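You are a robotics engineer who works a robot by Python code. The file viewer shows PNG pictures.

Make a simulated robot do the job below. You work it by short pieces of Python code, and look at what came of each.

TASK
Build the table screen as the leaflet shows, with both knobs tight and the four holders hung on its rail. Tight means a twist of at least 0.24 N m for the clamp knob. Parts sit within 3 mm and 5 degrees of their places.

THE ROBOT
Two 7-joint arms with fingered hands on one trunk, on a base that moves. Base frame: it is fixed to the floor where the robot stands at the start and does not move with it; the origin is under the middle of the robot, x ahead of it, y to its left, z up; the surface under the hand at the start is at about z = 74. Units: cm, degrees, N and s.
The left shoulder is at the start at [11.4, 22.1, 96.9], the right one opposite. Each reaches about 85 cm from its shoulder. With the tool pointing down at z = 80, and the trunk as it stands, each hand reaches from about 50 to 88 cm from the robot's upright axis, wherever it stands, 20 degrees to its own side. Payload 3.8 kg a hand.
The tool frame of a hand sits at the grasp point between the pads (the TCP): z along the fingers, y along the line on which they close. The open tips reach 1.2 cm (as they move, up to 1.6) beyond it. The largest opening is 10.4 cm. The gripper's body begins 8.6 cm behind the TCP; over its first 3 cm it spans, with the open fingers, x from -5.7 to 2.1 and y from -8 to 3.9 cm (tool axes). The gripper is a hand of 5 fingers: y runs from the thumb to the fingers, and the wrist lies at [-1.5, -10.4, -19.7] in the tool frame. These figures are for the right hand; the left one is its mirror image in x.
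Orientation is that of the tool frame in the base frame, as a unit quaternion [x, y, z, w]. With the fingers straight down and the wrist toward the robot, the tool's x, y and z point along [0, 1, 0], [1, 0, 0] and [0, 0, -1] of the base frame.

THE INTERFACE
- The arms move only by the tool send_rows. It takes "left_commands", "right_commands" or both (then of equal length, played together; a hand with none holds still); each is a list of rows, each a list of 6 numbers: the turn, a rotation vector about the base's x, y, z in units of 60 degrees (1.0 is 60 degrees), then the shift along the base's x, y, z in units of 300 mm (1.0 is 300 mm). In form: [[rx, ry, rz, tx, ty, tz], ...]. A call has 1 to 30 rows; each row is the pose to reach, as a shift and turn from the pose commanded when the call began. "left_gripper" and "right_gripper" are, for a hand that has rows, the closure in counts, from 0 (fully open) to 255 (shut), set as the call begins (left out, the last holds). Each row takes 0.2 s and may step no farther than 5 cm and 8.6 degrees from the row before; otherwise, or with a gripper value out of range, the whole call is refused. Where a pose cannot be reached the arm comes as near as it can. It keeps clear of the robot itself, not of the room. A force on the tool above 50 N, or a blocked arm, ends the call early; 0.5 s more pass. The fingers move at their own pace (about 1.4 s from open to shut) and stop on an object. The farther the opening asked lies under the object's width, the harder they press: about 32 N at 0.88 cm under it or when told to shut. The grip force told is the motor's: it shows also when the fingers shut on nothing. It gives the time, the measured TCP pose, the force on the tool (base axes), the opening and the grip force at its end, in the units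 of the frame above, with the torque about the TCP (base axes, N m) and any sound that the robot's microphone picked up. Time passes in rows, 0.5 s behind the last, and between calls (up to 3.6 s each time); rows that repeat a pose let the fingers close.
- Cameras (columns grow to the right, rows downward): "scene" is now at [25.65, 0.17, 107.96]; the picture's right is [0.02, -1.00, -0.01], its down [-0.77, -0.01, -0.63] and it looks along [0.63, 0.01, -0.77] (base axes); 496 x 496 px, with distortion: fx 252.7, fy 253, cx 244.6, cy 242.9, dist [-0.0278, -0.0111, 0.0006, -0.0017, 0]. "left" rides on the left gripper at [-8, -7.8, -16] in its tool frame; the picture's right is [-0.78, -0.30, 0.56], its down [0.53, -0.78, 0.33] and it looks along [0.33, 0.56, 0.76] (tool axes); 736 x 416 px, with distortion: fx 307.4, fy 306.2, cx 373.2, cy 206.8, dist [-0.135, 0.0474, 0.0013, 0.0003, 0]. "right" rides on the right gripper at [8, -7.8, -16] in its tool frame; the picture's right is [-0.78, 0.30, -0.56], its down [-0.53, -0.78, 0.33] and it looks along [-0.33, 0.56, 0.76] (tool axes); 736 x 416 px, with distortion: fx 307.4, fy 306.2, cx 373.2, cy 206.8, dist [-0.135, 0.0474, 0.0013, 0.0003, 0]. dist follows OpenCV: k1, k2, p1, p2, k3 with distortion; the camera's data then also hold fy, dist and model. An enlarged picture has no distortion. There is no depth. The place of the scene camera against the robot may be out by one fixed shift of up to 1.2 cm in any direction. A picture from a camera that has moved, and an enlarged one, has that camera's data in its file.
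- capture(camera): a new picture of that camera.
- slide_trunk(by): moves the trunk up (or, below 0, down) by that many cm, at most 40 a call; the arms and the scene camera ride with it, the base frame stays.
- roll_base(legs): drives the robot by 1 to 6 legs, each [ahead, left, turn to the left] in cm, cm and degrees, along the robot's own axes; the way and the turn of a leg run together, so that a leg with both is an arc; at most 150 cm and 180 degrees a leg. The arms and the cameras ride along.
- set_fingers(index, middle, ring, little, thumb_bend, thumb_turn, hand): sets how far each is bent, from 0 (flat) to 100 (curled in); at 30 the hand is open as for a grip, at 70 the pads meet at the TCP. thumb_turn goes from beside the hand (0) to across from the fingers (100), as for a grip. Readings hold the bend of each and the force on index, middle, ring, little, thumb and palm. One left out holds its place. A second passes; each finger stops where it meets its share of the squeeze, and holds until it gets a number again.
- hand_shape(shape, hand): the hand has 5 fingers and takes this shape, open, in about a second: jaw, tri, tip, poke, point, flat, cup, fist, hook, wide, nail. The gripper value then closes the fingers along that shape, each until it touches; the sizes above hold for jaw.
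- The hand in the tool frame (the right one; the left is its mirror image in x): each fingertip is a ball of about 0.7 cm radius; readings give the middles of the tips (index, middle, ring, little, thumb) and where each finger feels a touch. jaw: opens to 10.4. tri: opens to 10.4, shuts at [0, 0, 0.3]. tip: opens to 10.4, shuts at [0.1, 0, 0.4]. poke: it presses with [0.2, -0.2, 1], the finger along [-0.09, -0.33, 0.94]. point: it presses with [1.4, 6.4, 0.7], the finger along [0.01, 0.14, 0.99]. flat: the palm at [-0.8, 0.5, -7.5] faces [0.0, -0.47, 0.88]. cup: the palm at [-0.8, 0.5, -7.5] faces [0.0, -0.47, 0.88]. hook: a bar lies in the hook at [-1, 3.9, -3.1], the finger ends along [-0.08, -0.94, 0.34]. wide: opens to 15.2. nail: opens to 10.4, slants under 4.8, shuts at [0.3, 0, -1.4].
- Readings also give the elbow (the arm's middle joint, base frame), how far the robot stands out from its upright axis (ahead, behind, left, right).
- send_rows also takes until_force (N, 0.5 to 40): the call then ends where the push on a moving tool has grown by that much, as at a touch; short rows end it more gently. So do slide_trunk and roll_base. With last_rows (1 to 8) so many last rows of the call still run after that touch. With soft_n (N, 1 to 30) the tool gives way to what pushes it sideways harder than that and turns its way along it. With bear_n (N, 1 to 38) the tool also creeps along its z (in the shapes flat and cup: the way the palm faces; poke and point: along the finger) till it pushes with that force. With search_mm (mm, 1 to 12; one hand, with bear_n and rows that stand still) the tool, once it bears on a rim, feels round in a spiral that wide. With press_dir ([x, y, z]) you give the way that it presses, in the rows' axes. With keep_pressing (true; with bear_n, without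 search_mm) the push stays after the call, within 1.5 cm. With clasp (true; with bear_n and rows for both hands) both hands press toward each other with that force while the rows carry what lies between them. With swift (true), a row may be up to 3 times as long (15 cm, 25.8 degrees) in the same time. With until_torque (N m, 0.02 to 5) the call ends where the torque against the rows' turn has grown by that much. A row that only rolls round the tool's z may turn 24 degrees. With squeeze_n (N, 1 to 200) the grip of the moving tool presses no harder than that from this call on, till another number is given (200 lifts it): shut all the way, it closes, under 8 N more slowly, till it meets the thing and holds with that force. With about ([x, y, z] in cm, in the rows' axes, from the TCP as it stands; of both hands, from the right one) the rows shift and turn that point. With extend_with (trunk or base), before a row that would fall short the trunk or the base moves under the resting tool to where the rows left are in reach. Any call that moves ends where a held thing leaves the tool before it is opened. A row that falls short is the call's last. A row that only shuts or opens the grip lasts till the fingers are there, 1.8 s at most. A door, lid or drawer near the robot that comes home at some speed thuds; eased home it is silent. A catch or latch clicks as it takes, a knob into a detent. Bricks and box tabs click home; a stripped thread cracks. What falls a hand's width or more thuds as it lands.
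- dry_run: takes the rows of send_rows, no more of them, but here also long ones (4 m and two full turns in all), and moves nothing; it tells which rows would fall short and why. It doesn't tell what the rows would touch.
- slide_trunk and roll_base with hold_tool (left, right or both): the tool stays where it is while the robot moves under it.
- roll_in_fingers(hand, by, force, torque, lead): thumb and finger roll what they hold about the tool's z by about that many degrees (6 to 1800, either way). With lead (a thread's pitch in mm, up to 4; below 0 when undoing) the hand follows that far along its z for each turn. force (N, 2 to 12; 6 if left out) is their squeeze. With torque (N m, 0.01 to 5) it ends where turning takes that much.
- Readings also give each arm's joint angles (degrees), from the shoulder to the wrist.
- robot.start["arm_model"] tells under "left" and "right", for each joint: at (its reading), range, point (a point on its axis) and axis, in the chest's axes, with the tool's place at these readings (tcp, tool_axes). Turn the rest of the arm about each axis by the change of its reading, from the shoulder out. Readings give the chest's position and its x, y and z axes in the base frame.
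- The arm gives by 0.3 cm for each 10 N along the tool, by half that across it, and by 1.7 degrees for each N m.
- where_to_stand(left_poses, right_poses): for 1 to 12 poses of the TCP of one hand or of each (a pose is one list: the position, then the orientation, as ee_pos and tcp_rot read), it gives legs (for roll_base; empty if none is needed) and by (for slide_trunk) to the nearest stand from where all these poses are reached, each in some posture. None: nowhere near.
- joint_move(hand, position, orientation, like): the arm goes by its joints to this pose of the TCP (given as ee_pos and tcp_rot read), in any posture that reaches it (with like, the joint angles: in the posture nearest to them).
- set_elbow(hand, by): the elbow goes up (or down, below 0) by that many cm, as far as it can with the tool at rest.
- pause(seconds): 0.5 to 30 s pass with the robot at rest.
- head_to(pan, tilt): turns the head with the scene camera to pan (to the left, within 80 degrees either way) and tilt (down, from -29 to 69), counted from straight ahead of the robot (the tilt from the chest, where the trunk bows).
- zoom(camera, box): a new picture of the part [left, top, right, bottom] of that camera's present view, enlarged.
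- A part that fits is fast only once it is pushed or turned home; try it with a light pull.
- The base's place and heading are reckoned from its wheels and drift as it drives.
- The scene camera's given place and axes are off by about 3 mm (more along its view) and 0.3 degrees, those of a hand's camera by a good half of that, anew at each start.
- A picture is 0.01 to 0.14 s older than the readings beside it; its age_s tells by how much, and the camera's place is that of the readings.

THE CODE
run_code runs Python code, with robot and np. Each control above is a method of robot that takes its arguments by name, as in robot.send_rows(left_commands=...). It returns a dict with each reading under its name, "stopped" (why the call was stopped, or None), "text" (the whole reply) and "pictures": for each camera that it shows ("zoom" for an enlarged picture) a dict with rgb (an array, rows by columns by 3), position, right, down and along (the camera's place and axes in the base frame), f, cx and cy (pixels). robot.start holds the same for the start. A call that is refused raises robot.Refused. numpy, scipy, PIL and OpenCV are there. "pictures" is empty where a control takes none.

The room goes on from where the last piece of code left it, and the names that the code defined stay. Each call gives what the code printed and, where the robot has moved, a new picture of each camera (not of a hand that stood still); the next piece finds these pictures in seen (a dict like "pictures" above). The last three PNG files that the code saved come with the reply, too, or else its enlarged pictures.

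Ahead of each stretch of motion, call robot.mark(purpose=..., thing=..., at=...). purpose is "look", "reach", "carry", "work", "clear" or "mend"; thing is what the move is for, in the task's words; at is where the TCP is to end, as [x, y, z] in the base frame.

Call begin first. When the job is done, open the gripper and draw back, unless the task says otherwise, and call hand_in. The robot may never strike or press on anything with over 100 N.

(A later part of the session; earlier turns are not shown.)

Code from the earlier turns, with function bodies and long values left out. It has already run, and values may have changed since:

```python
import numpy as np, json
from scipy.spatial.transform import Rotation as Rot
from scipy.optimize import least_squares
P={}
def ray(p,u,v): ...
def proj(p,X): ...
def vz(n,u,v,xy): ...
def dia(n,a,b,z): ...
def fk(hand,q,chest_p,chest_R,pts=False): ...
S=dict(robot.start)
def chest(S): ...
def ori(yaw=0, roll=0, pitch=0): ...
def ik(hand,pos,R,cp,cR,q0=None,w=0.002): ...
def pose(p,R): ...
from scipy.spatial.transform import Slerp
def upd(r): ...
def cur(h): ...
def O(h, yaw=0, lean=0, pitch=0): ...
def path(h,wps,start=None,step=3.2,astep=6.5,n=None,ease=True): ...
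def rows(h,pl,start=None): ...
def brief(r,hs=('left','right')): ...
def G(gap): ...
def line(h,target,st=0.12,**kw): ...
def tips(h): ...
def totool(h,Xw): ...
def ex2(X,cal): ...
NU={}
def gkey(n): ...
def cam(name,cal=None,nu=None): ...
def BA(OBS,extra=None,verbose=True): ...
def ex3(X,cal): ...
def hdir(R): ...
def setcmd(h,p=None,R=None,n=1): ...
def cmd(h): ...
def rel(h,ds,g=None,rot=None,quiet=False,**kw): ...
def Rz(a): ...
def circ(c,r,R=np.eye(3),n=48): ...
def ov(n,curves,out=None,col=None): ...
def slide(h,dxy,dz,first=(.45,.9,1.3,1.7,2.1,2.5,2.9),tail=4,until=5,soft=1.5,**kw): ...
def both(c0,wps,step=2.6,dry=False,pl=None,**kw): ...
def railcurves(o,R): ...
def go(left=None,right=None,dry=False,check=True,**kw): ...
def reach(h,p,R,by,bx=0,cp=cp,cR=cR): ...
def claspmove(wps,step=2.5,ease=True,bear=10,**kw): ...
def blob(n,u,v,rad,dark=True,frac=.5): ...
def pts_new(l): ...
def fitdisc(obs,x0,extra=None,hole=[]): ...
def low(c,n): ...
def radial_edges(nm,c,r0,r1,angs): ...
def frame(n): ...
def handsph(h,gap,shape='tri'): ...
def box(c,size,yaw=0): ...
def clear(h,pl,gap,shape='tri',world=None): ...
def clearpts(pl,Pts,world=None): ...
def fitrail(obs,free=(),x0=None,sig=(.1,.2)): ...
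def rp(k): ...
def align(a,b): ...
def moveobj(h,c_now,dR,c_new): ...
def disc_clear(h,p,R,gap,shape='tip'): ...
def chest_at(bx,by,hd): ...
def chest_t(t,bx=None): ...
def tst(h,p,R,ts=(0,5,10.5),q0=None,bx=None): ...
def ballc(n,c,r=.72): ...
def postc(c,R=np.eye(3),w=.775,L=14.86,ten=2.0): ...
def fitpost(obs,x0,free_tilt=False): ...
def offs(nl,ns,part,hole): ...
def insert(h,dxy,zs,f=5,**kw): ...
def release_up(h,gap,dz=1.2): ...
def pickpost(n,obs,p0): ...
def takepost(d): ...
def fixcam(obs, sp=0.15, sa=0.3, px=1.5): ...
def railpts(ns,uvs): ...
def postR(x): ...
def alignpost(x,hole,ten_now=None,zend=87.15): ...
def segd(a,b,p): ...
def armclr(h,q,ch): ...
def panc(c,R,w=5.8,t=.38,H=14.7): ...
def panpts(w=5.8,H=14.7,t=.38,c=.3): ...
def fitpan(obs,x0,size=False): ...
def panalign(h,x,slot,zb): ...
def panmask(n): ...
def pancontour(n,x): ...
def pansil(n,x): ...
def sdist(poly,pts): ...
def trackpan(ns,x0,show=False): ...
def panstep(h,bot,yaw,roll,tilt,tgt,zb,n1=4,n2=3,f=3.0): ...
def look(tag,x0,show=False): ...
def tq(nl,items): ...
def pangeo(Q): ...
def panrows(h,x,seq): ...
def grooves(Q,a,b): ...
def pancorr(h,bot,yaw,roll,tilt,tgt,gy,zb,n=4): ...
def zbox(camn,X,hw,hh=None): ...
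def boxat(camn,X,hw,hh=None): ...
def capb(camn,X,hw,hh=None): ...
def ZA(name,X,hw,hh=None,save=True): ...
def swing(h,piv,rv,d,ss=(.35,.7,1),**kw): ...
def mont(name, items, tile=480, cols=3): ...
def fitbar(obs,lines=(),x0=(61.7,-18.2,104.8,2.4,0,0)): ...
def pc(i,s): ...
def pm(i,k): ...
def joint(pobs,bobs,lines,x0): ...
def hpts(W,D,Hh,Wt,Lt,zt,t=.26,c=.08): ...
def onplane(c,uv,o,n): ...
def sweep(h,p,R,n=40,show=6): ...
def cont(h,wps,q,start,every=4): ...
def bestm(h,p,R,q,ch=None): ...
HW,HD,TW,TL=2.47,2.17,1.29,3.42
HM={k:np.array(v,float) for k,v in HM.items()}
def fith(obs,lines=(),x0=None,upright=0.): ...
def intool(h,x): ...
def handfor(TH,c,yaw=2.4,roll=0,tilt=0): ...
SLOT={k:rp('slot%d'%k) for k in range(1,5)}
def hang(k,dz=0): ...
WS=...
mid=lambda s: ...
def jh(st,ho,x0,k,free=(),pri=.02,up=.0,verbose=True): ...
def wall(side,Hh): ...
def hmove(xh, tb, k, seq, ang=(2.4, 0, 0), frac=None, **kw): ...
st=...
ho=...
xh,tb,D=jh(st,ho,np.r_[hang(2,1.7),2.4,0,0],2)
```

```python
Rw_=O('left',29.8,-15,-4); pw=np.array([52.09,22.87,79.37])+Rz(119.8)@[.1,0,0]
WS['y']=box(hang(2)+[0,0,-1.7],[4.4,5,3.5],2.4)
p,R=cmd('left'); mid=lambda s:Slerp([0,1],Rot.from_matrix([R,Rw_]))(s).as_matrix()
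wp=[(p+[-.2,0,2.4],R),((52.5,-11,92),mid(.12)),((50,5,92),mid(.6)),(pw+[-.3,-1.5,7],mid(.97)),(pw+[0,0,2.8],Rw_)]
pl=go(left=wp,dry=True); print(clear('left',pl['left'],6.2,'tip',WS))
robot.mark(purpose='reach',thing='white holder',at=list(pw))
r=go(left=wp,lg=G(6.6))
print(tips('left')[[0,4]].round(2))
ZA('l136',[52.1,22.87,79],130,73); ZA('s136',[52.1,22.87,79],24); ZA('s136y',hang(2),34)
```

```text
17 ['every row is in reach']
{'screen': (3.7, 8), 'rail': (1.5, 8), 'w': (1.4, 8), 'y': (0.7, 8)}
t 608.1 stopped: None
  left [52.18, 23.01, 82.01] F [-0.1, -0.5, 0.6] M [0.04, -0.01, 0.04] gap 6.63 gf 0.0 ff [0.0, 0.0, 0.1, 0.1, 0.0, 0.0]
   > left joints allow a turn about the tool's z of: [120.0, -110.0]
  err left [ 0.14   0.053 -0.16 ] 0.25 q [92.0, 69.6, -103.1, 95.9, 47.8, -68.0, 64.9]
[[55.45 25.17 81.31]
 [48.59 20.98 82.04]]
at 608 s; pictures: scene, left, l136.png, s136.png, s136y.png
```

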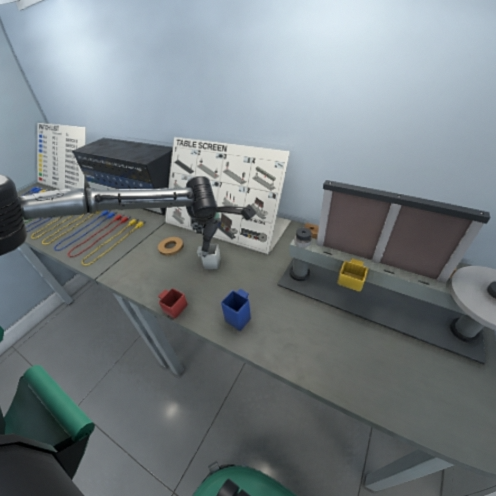

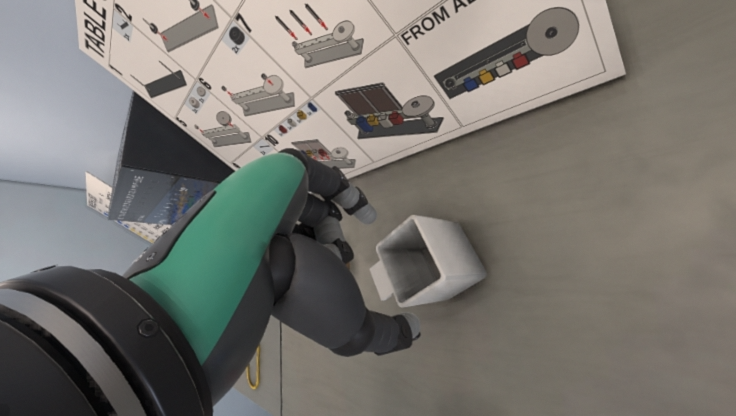

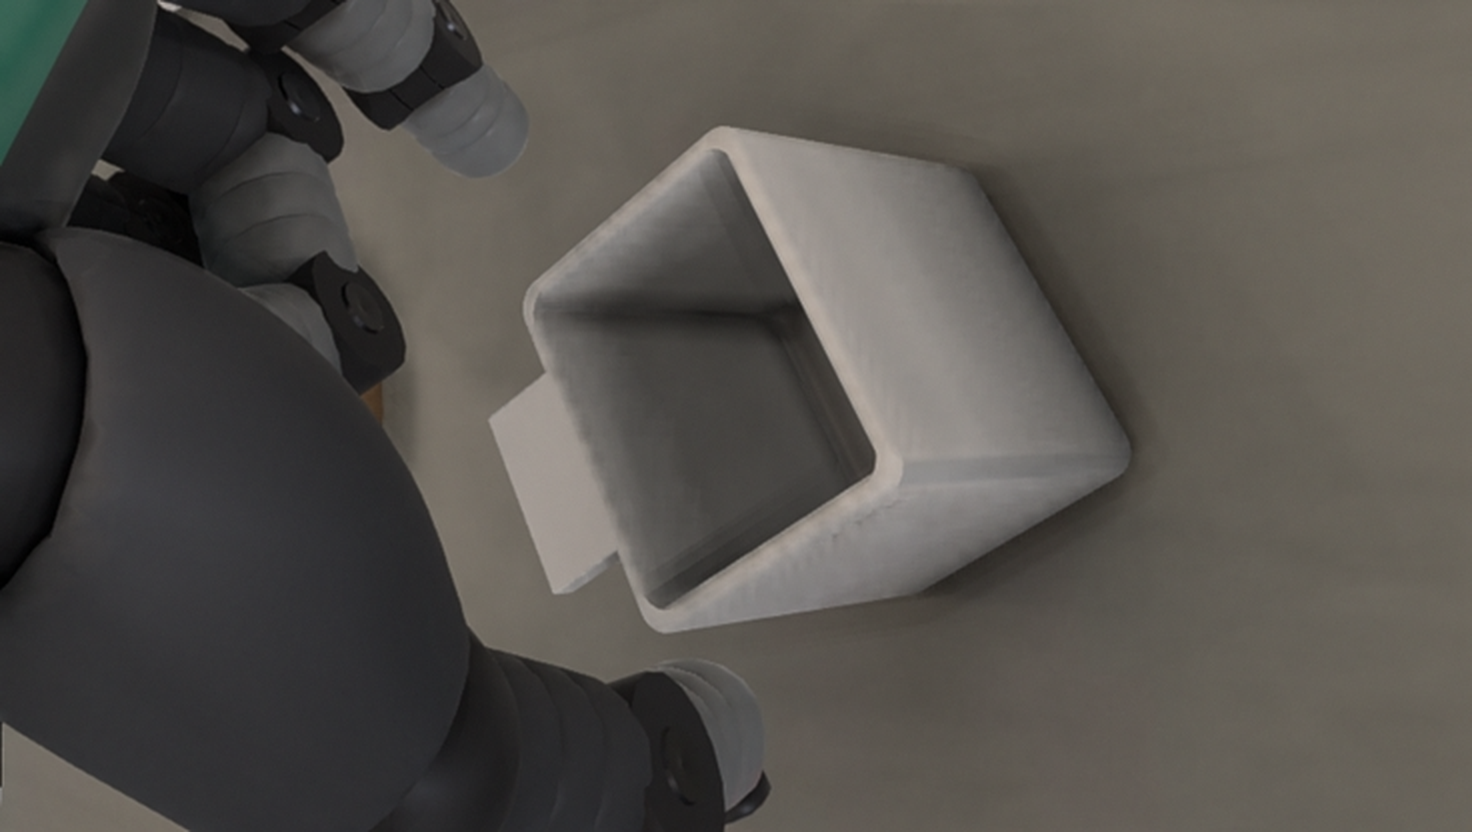

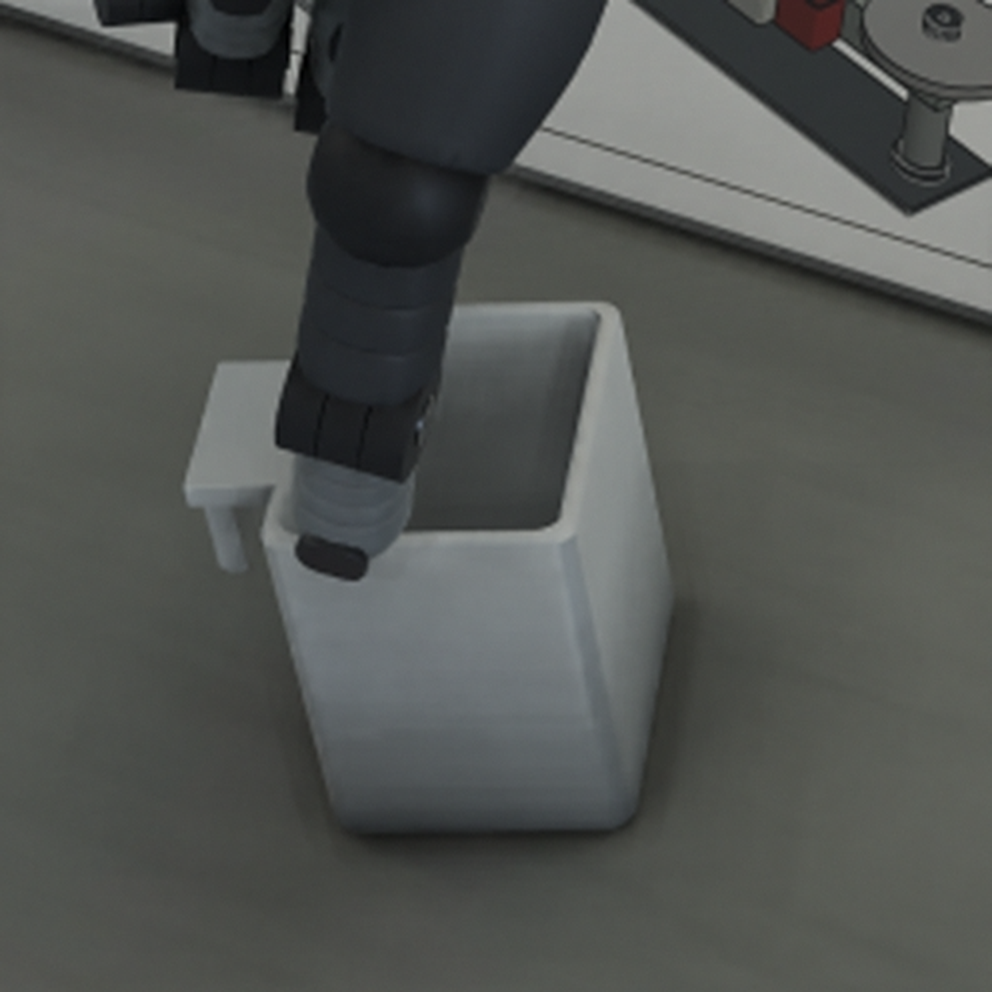

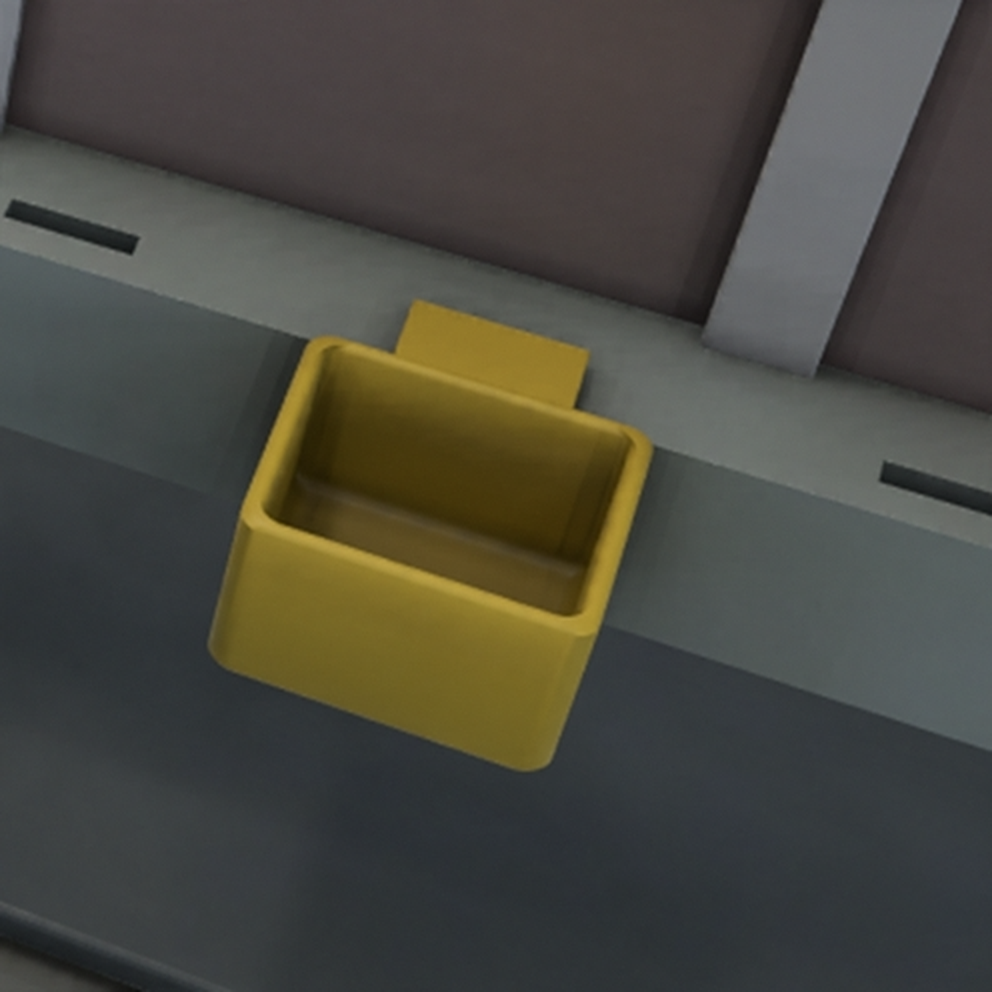

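```python
def fitdims(obs,x0,H0):
    def res(x):
        W,Dd,Hh,t=x[4:8]; R=Rz(x[3]); o=[]
        E={'oL':([-1,W,0],[1,W,0]),'oR':([-1,-W,0],[1,-W,0]),'oB':([Dd,1,0],[Dd,-1,0]),'oF':([-Dd,1,0],[-Dd,-1,0]),'iL':([-1,W-t,0],[1,W-t,0]),'iR':([-1,t-W,0],[1,t-W,0]),'iF':([t-Dd,1,0],[t-Dd,-1,0]),'iB':([Dd-t,1,0],[Dd-t,-1,0]),
           'bL':([-1,W,-Hh],[1,W,-Hh]),'bR':([-1,-W,-Hh],[1,-W,-Hh]),'bF':([-Dd,1,-Hh],[-Dd,-1,-Hh]),'bB':([Dd,1,-Hh],[Dd,-1,-Hh])}
        keys=list(dict.fromkeys(gkey(a[0]) for a in obs)); nu=dict(NU)
        for i,kk in enumerate(keys): nu[kk]=np.r_[x[8+3*i:11+3*i],0,0,0]
        for n,k,uv in obs:
            c=cam(n,nu=nu)
            if k in HM: X=x[:3]+R@HM[k]; o+=list((proj(c,[X])[0]-np.array(uv))/c['f']*((X-c['position'])@c['along']))
            else: a,b=E[k]; o_,d=ray(c,*uv); A=x[:3]+R@np.array(a); B=x[:3]+R@np.array(b); nn=np.cross(d,B-A); o.append((A-o_)@nn/np.linalg.norm(nn))
        return np.r_[o,x[8:]*.12,(x[2]-Hh-74.1)*.1]
    nk=len(set(gkey(a[0]) for a in obs)); s=least_squares(res,np.r_[x0,2.47,2.17,H0,.26,np.zeros(3*nk)]); print(s.x[:8].round(3),s.x[8:].round(2),s.fun.round(2)); return s.x
obs=[('l136','tTR',(488,420)),('l136','tTL',(554,594)),('l136','oR',(540,277)),('l136','oR',(705,136)),('l136','oB',(530,335)),('l136','oB',(640,607)),('l136','iF',(735,172)),('l136','iF',(870,440)),('l136','iL',(675,603)),('l136','iL',(865,478)),('l136','bF',(985,190)),('l136','bF',(1125,432)),('l136','bL',(925,588)),('l136','bL',(1120,474)),
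 ('s136','tTR',(219,362)),('s136','tTL',(184,487)),('s136','uTL',(188,504)),('s136','oR',(460,303)),('s136','oR',(600,302)),('s136','bL',(360,832)),('s136','bL',(610,831)),('s136','bF',(640,795)),('s136','bF',(672,600)),('s136','iL',(420,531)),('s136','iL',(540,530)),('s136','iF',(597,325)),('s136','iF',(560,515)),
 ('l130w','tTR',(422,415)),('l130w','tTL',(637,531)),('l130w','uTL',(631,556)),('l130w','uTR',(419,441)),('l130w','oF',(730,112)),('l130w','oF',(1050,247)),('l130w','oR',(450,270)),('l130w','oR',(640,113)),('l130w','iL',(840,472)),('l130w','iL',(1050,282)),('l130w','iB',(465,312)),('l130w','iB',(790,472)),('l130w','bB',(365,705)),('l130w','bB',(575,826)),('l130w','bL',(750,826)),('l130w','bL',(890,698))]
xw=fitdims(obs,[52.1,22.87,79.85,119.8],5.75)
```

```text
[ 52.177  22.908  79.787 119.912   2.465   2.159   5.732   0.23 ] [-0.04  0.1   0.02 -0.07 -0.14  0.03  0.11  0.04 -0.02] [ 0.02 -0.02  0.01 -0.   -0.    0.01 -0.   -0.02 -0.   -0.02  0.   -0.02
 -0.01  0.01  0.   -0.    0.    0.   -0.01  0.    0.01  0.04  0.01  0.04
 -0.03 -0.   -0.03  0.01  0.01  0.03  0.02 -0.01  0.01  0.01  0.02 -0.01
 -0.01  0.03 -0.02  0.04  0.03  0.01  0.   -0.01 -0.   -0.04  0.02  0.01
  0.02 -0.03  0.03  0.04 -0.    0.01  0.   -0.01 -0.02  0.    0.01  0.
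 -0.   -0.  ]
at 608 s; pictures: none, as the robot has not moved
```

```python
HW,HD=2.465,2.16
HM.update({'tBL':np.array([HD,TW,0]),'tBR':np.array([HD,-TW,0])})
t_=.23
EDG={'oL':([-1,HW,0],[1,HW,0]),'oR':([-1,-HW,0],[1,-HW,0]),'oB':([HD,1,0],[HD,-1,0]),'oF':([-HD,1,0],[-HD,-1,0]),'iL':([-1,HW-t_,0],[1,HW-t_,0]),'iR':([-1,-HW+t_,0],[1,-HW+t_,0]),'iB':([HD-t_,1,0],[HD-t_,-1,0]),'iF':([-HD+t_,1,0],[-HD+t_,-1,0])}
d=np.array([.22,-.12,0])
r=rel('left',[d*.5+[0,0,-.7],d+[0,0,-1.7],d+[0,0,-2.5],d+[0,0,-2.78]],g=G(5.8),until_force=3)
r=rel('left',[[0,0,0]],g=255,squeeze_n=6)
print(S['left_fingertips'][0],S['left_fingertips'][4],tips('left')[[0,4]].round(2))
ZA('l137',[52.1,22.87,78.5],130,73); ZA('s137',[52.1,22.87,78],24)
```

```text
t 609.7 stopped: None
  left [52.47, 23.03, 79.41] F [-0.8, -0.1, 0.5] M [0.01, 0.0, -0.01] gap 5.83 gf 0.2 ff [0.0, 0.1, 0.0, 0.0, 0.0, 0.0]
   > left joints allow a turn about the tool's z of: [120.0, -110.0]
t 611.0 stopped: None
  left [52.47, 23.04, 79.42] F [0.2, 0.4, -0.7] M [0.0, -0.03, 0.03] gap 4.59 gf 6.1 ff [5.1, 0.1, 0.0, 0.0, 5.1, 0.1]
   > left_mean force: [0.27, 0.15, -0.01]
   > left_touch: [[0.03, 2.46, 0.45], -, -, -, [-0.02, -2.51, 0.17]]
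   > right_mean force: [-0.22, 0.02, 0.03]
   > left joints allow a turn about the tool's z of: [120.0, -110.0]
[-0.02, 3.05, 0.37] [0.0, -3.1, 0.3] [[55.03 24.65 78.85]
 [49.75 21.52 79.34]]
at 611 s; pictures: scene, left, l137.png, s137.png
```

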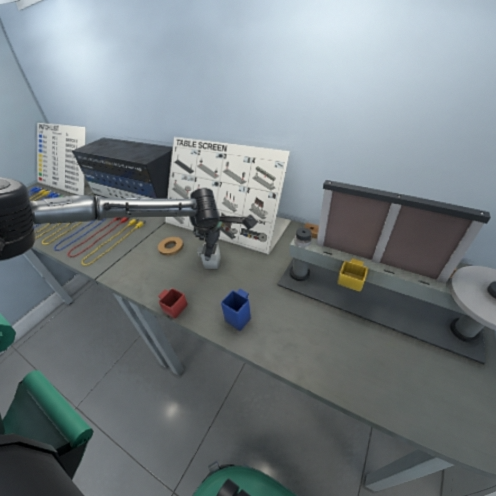

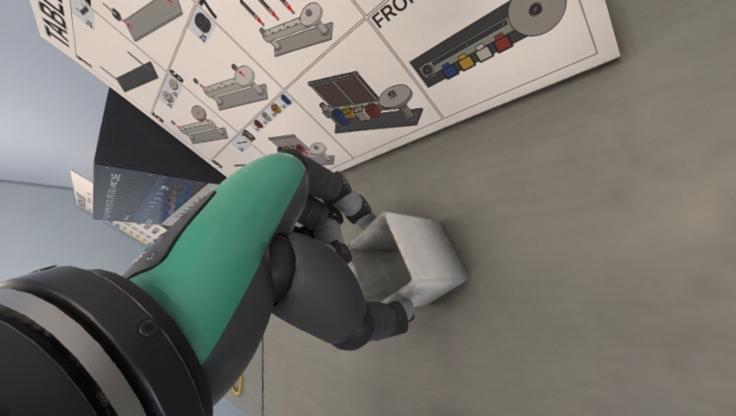

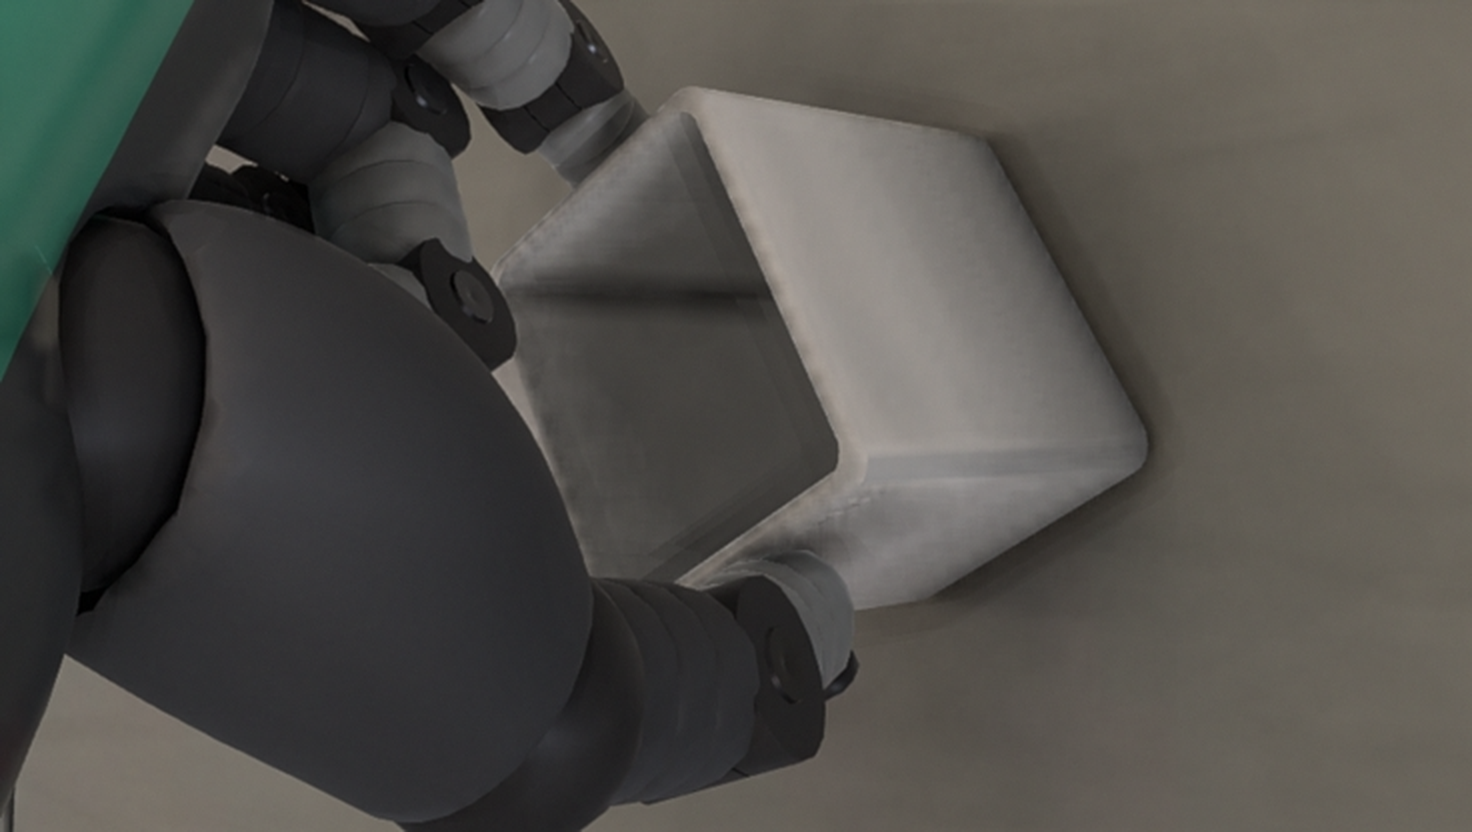

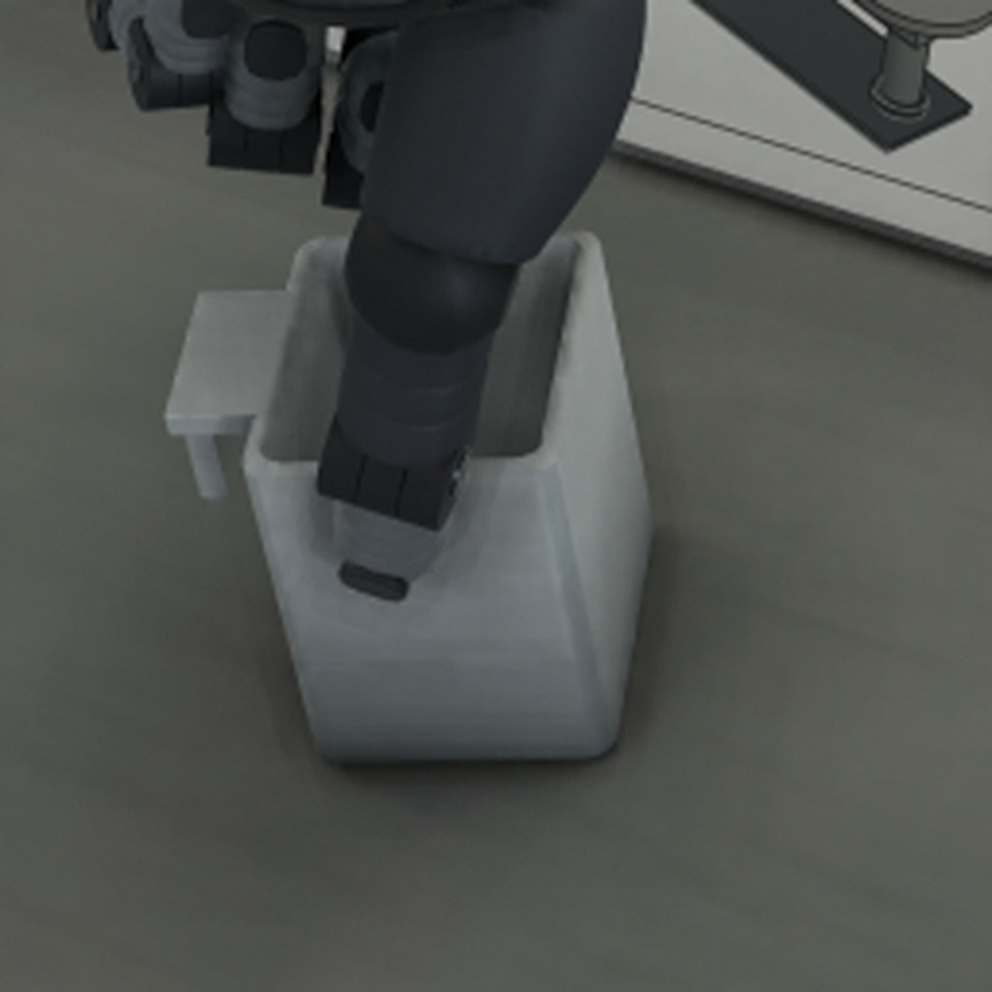

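```python
Hw=5.73
x,res=fith([('s137','tTR',(200,292)),('s137','tTL',(165,415)),('s137','uTL',(169,434))],
  [('l137','oR',(505,258)),('l137','oR',(675,97)),('l137','iF',(700,132)),('l137','iF',(832,430)),('l137','iL',(680,580)),('l137','iL',(825,480)),('l137',wall('F',Hw),(998,160)),('l137',wall('F',Hw),(1140,422)),('l137',wall('L',Hw),(935,597)),('l137',wall('L',Hw),(1135,473)),('s137',wall('L',Hw),(340,761)),('s137',wall('L',Hw),(590,760))],x0=[52.2,22.9,79.8,120,0,0],upright=.03)
print(x.round(2),res); TH=intool('left',x); print(TH[0].round(2))
ph,Rh=handfor(TH,hang(3,2.4)); pe,Re=handfor(TH,hang(3,.8))
p,R=cmd('left'); mid=lambda s:Slerp([0,1],Rot.from_matrix([R,Rh]))(s).as_matrix()
wp=[(p+[0,-.2,3],R),((50.5,13,87.5),mid(.25)),((48.5,-2,90),mid(.62)),((48.7,-15,90),mid(.93)),((52.3,ph[1]-.1,89.4),Rh),(ph+[-.45,0,0],Rh)]
pl=go(left=wp+[(pe,Re)],dry=True); W_=dict(WS); W_.pop('w'); print(clear('left',pl['left'],4.6,'tip',W_))
def objclr(pl,TH,Hh,world):
    pts=np.array([[a,b,c] for a in (-HD,0,HD) for b in (-HW,0,HW) for c in (0,-Hh/2,-Hh)]+[[3.42,s,z] for s in (-1.3,1.3) for z in (0,-1.86)]); out={}
    for p,R in pl:
        W=p+(TH[0]+pts@TH[1].T)@R.T
        for k,(bc,bs,bR) in world.items():
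            q=np.abs((W-bc)@bR)-bs; d=(np.linalg.norm(np.maximum(q,0),axis=1)+np.minimum(q.max(1),0)).min(); out[k]=min(out.get(k,99),round(float(d),1))
    return {k:v for k,v in out.items() if v<5}
print(objclr(path('left',wp,start=(p,R),step=1),TH,Hw,W_))
```

```text
[ 52.37  23.    79.83 120.04  -0.19   0.39] [ 0.06  0.    0.05  0.01  0.07  0.03  0.01 -0.01 -0.04 -0.06  0.01  0.01
 -0.05 -0.05  0.04 -0.   -0.06 -0.02 -0.01  0.01]
[ 0.12 -0.14 -0.38]
24 ['every row is in reach']
{'screen': (1.0, 13), 'rail': (1.4, 8), 'y': (0.3, 4)}
{'screen': 1.5, 'rail': 0.5, 'b': 3.3, 'y': 1.2}
at 611 s; pictures: scene
```

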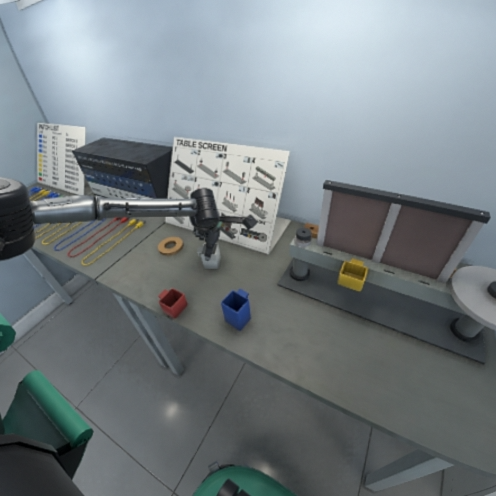

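```python
robot.mark(purpose='carry',thing='white holder',at=list(pe))
r=go(left=wp,step=3.0,astep=6)
print(S['left_fingertips'][0],S['left_fingertips'][4])
ZA('l138',SLOT[3]+[-2.5,0,-.5],130,73); ZA('s138',SLOT[3]+[-2.5,0,-.5],45); ZA('r138',SLOT[3]+[-2.3,-1,-.5],80,45)
```

```text
t 616.5 stopped: None
  left [55.86, -21.47, 89.01] F [0.0, -1.0, -0.4] M [0.0, 0.0, 0.02] gap 4.58 gf 5.7 ff [5.2, 0.0, 0.0, 0.0, 5.1, 0.0]
   > left_touch: [[0.01, 2.49, 0.35], -, -, -, [-0.04, -2.54, 0.29]]
   > left joints allow a turn about the tool's z of: [130.0, -200.0]
  err left [-0.078  0.024 -0.039] 0.16 q [95.0, 31.3, -94.8, 87.6, 96.7, -48.2, -40.8]
[-0.02, 3.05, 0.37] [0.0, -3.1, 0.3]
at 617 s; pictures: scene, left, l138.png, s138.png, r138.png
```

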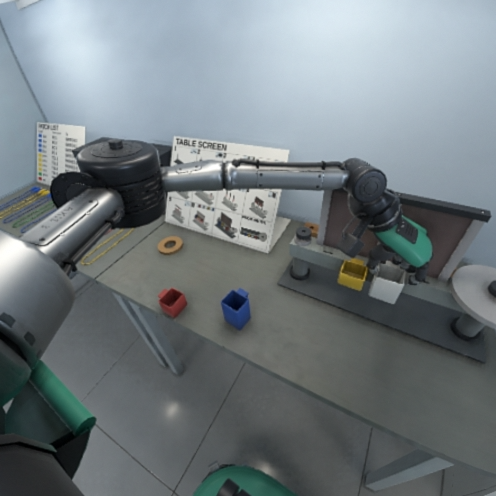

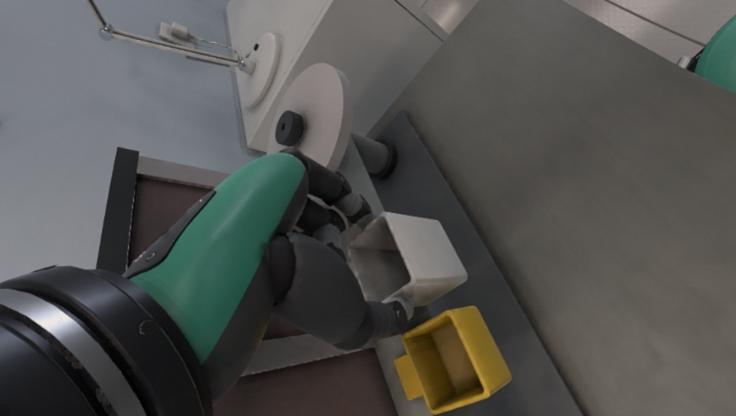

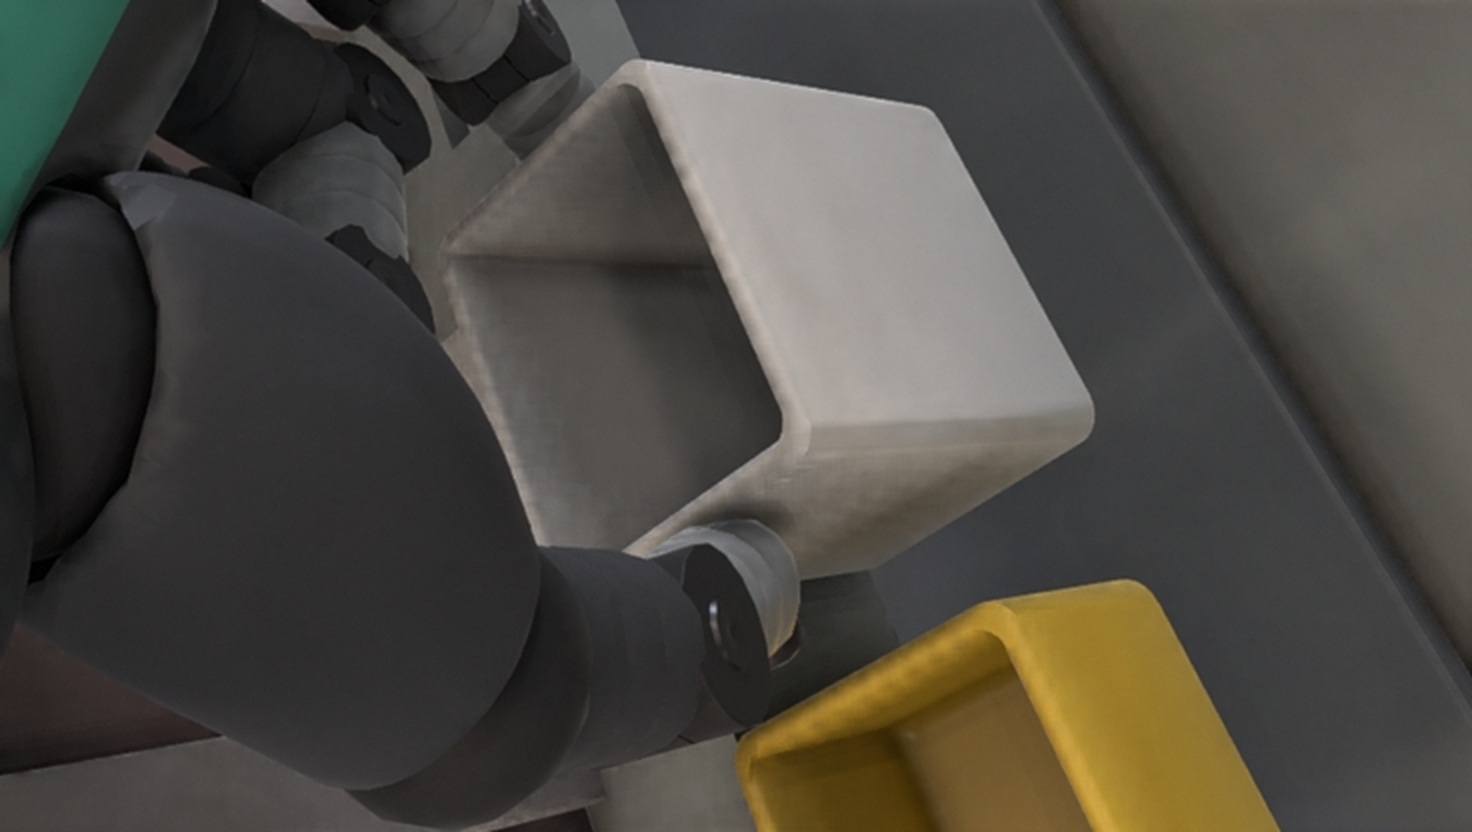

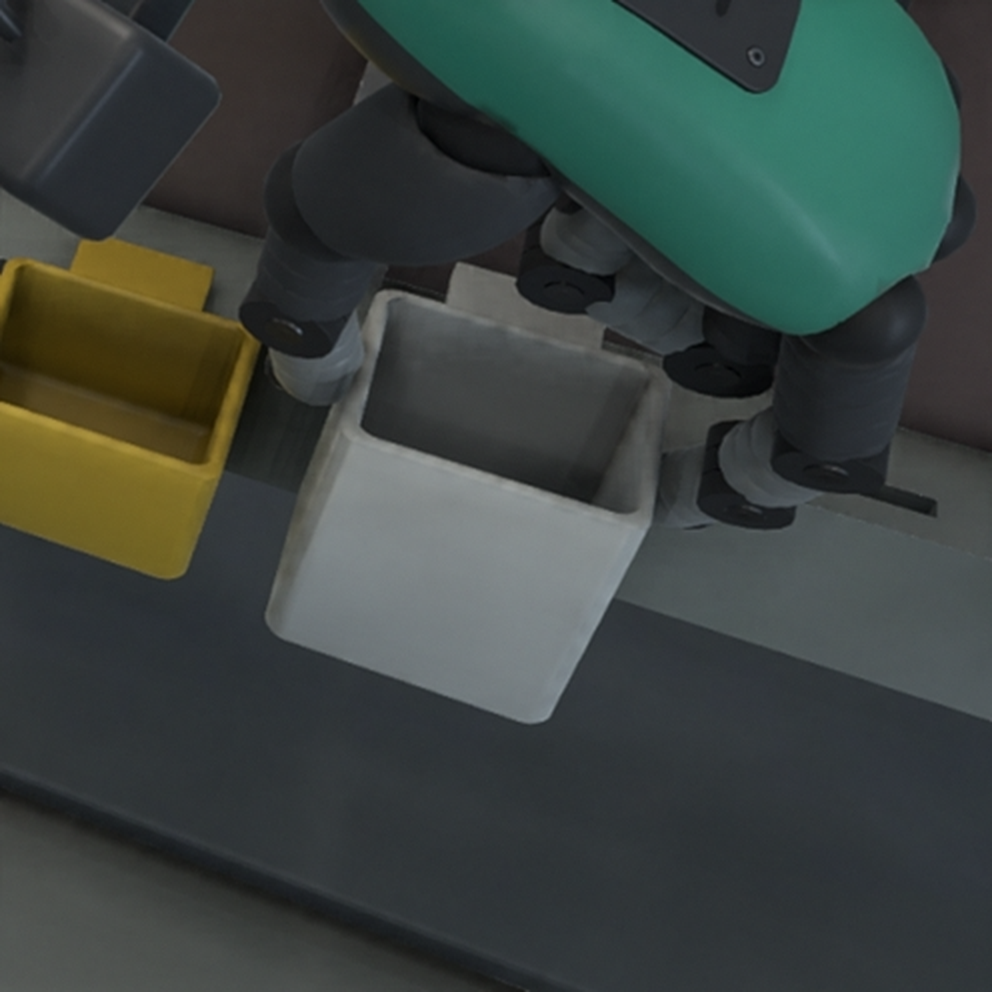

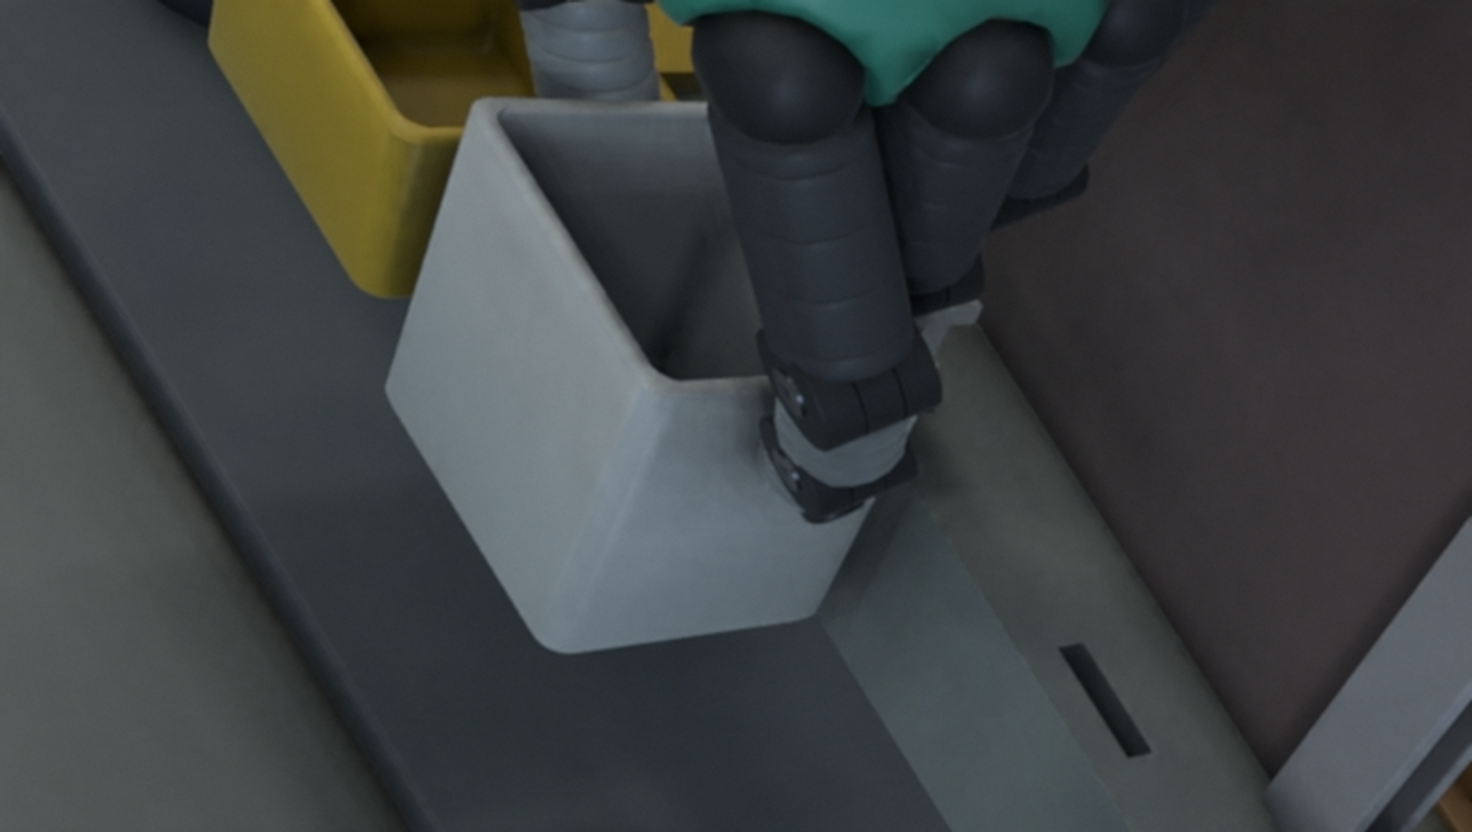

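```python
from scipy.ndimage import map_coordinates, gaussian_filter
def refl(n,a,b,w=6,ns=25,sg=1.2):
    im=np.asarray(P[n]['rgb']).astype(float); a=np.array(a,float); b=np.array(b,float); t=(b-a)/np.linalg.norm(b-a); nn=np.array([-t[1],t[0]])
    ss=np.arange(-w-4,w+4.01,.25); L=np.linalg.norm(b-a); ts=np.linspace(0,L,ns); offs=[]
    for tt in ts:
        prof=0
        for dt in (-2,0,2):
            pts=a+t*(tt+dt)+ss[:,None]*nn
            prof=prof+np.stack([map_coordinates(im[:,:,c],[pts[:,1],pts[:,0]],order=1,mode='nearest') for c in range(3)],1)
        g=np.linalg.norm(gaussian_filter(prof,(sg*4,0),order=(1,0)),axis=1); m=np.abs(ss)<=w; i=np.argmax(np.where(m,g,0)); 
        k=(np.abs(ss-ss[i])<=2.5); ww=np.maximum(g[k]-.5*g[i],0); offs.append((ss[k]*ww).sum()/ww.sum())
    offs=np.array(offs); s=least_squares(lambda c:c[0]+c[1]*ts/L-offs,[np.median(offs),0],loss='soft_l1',f_scale=.4).x
    return a+nn*s[0], b+nn*(s[0]+s[1]), float(np.median(np.abs(s[0]+s[1]*ts/L-offs)))
def LN(n,key,a,b,w=6):
    p0,p1,e=refl(n,a,b,w)
    if e>.8 or max(np.linalg.norm(p0-a),np.linalg.norm(p1-b))>4.5: print('  check',n,key if isinstance(key,str) else '',a,p0.round(1),b,p1.round(1),round(e,2))
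    return [(n,key,tuple(p0)),(n,key,tuple(p1))]
ZA('l138y',SLOT[2]+[-1.5,-.5,0],120,68); ZA('s138y',SLOT[1]+[-1,-3.5,0],42); ZA('r138b',SLOT[4]+[0,1,0],50,28)
```

```text
at 617 s; pictures: l138y.png, s138y.png, r138b.png
```

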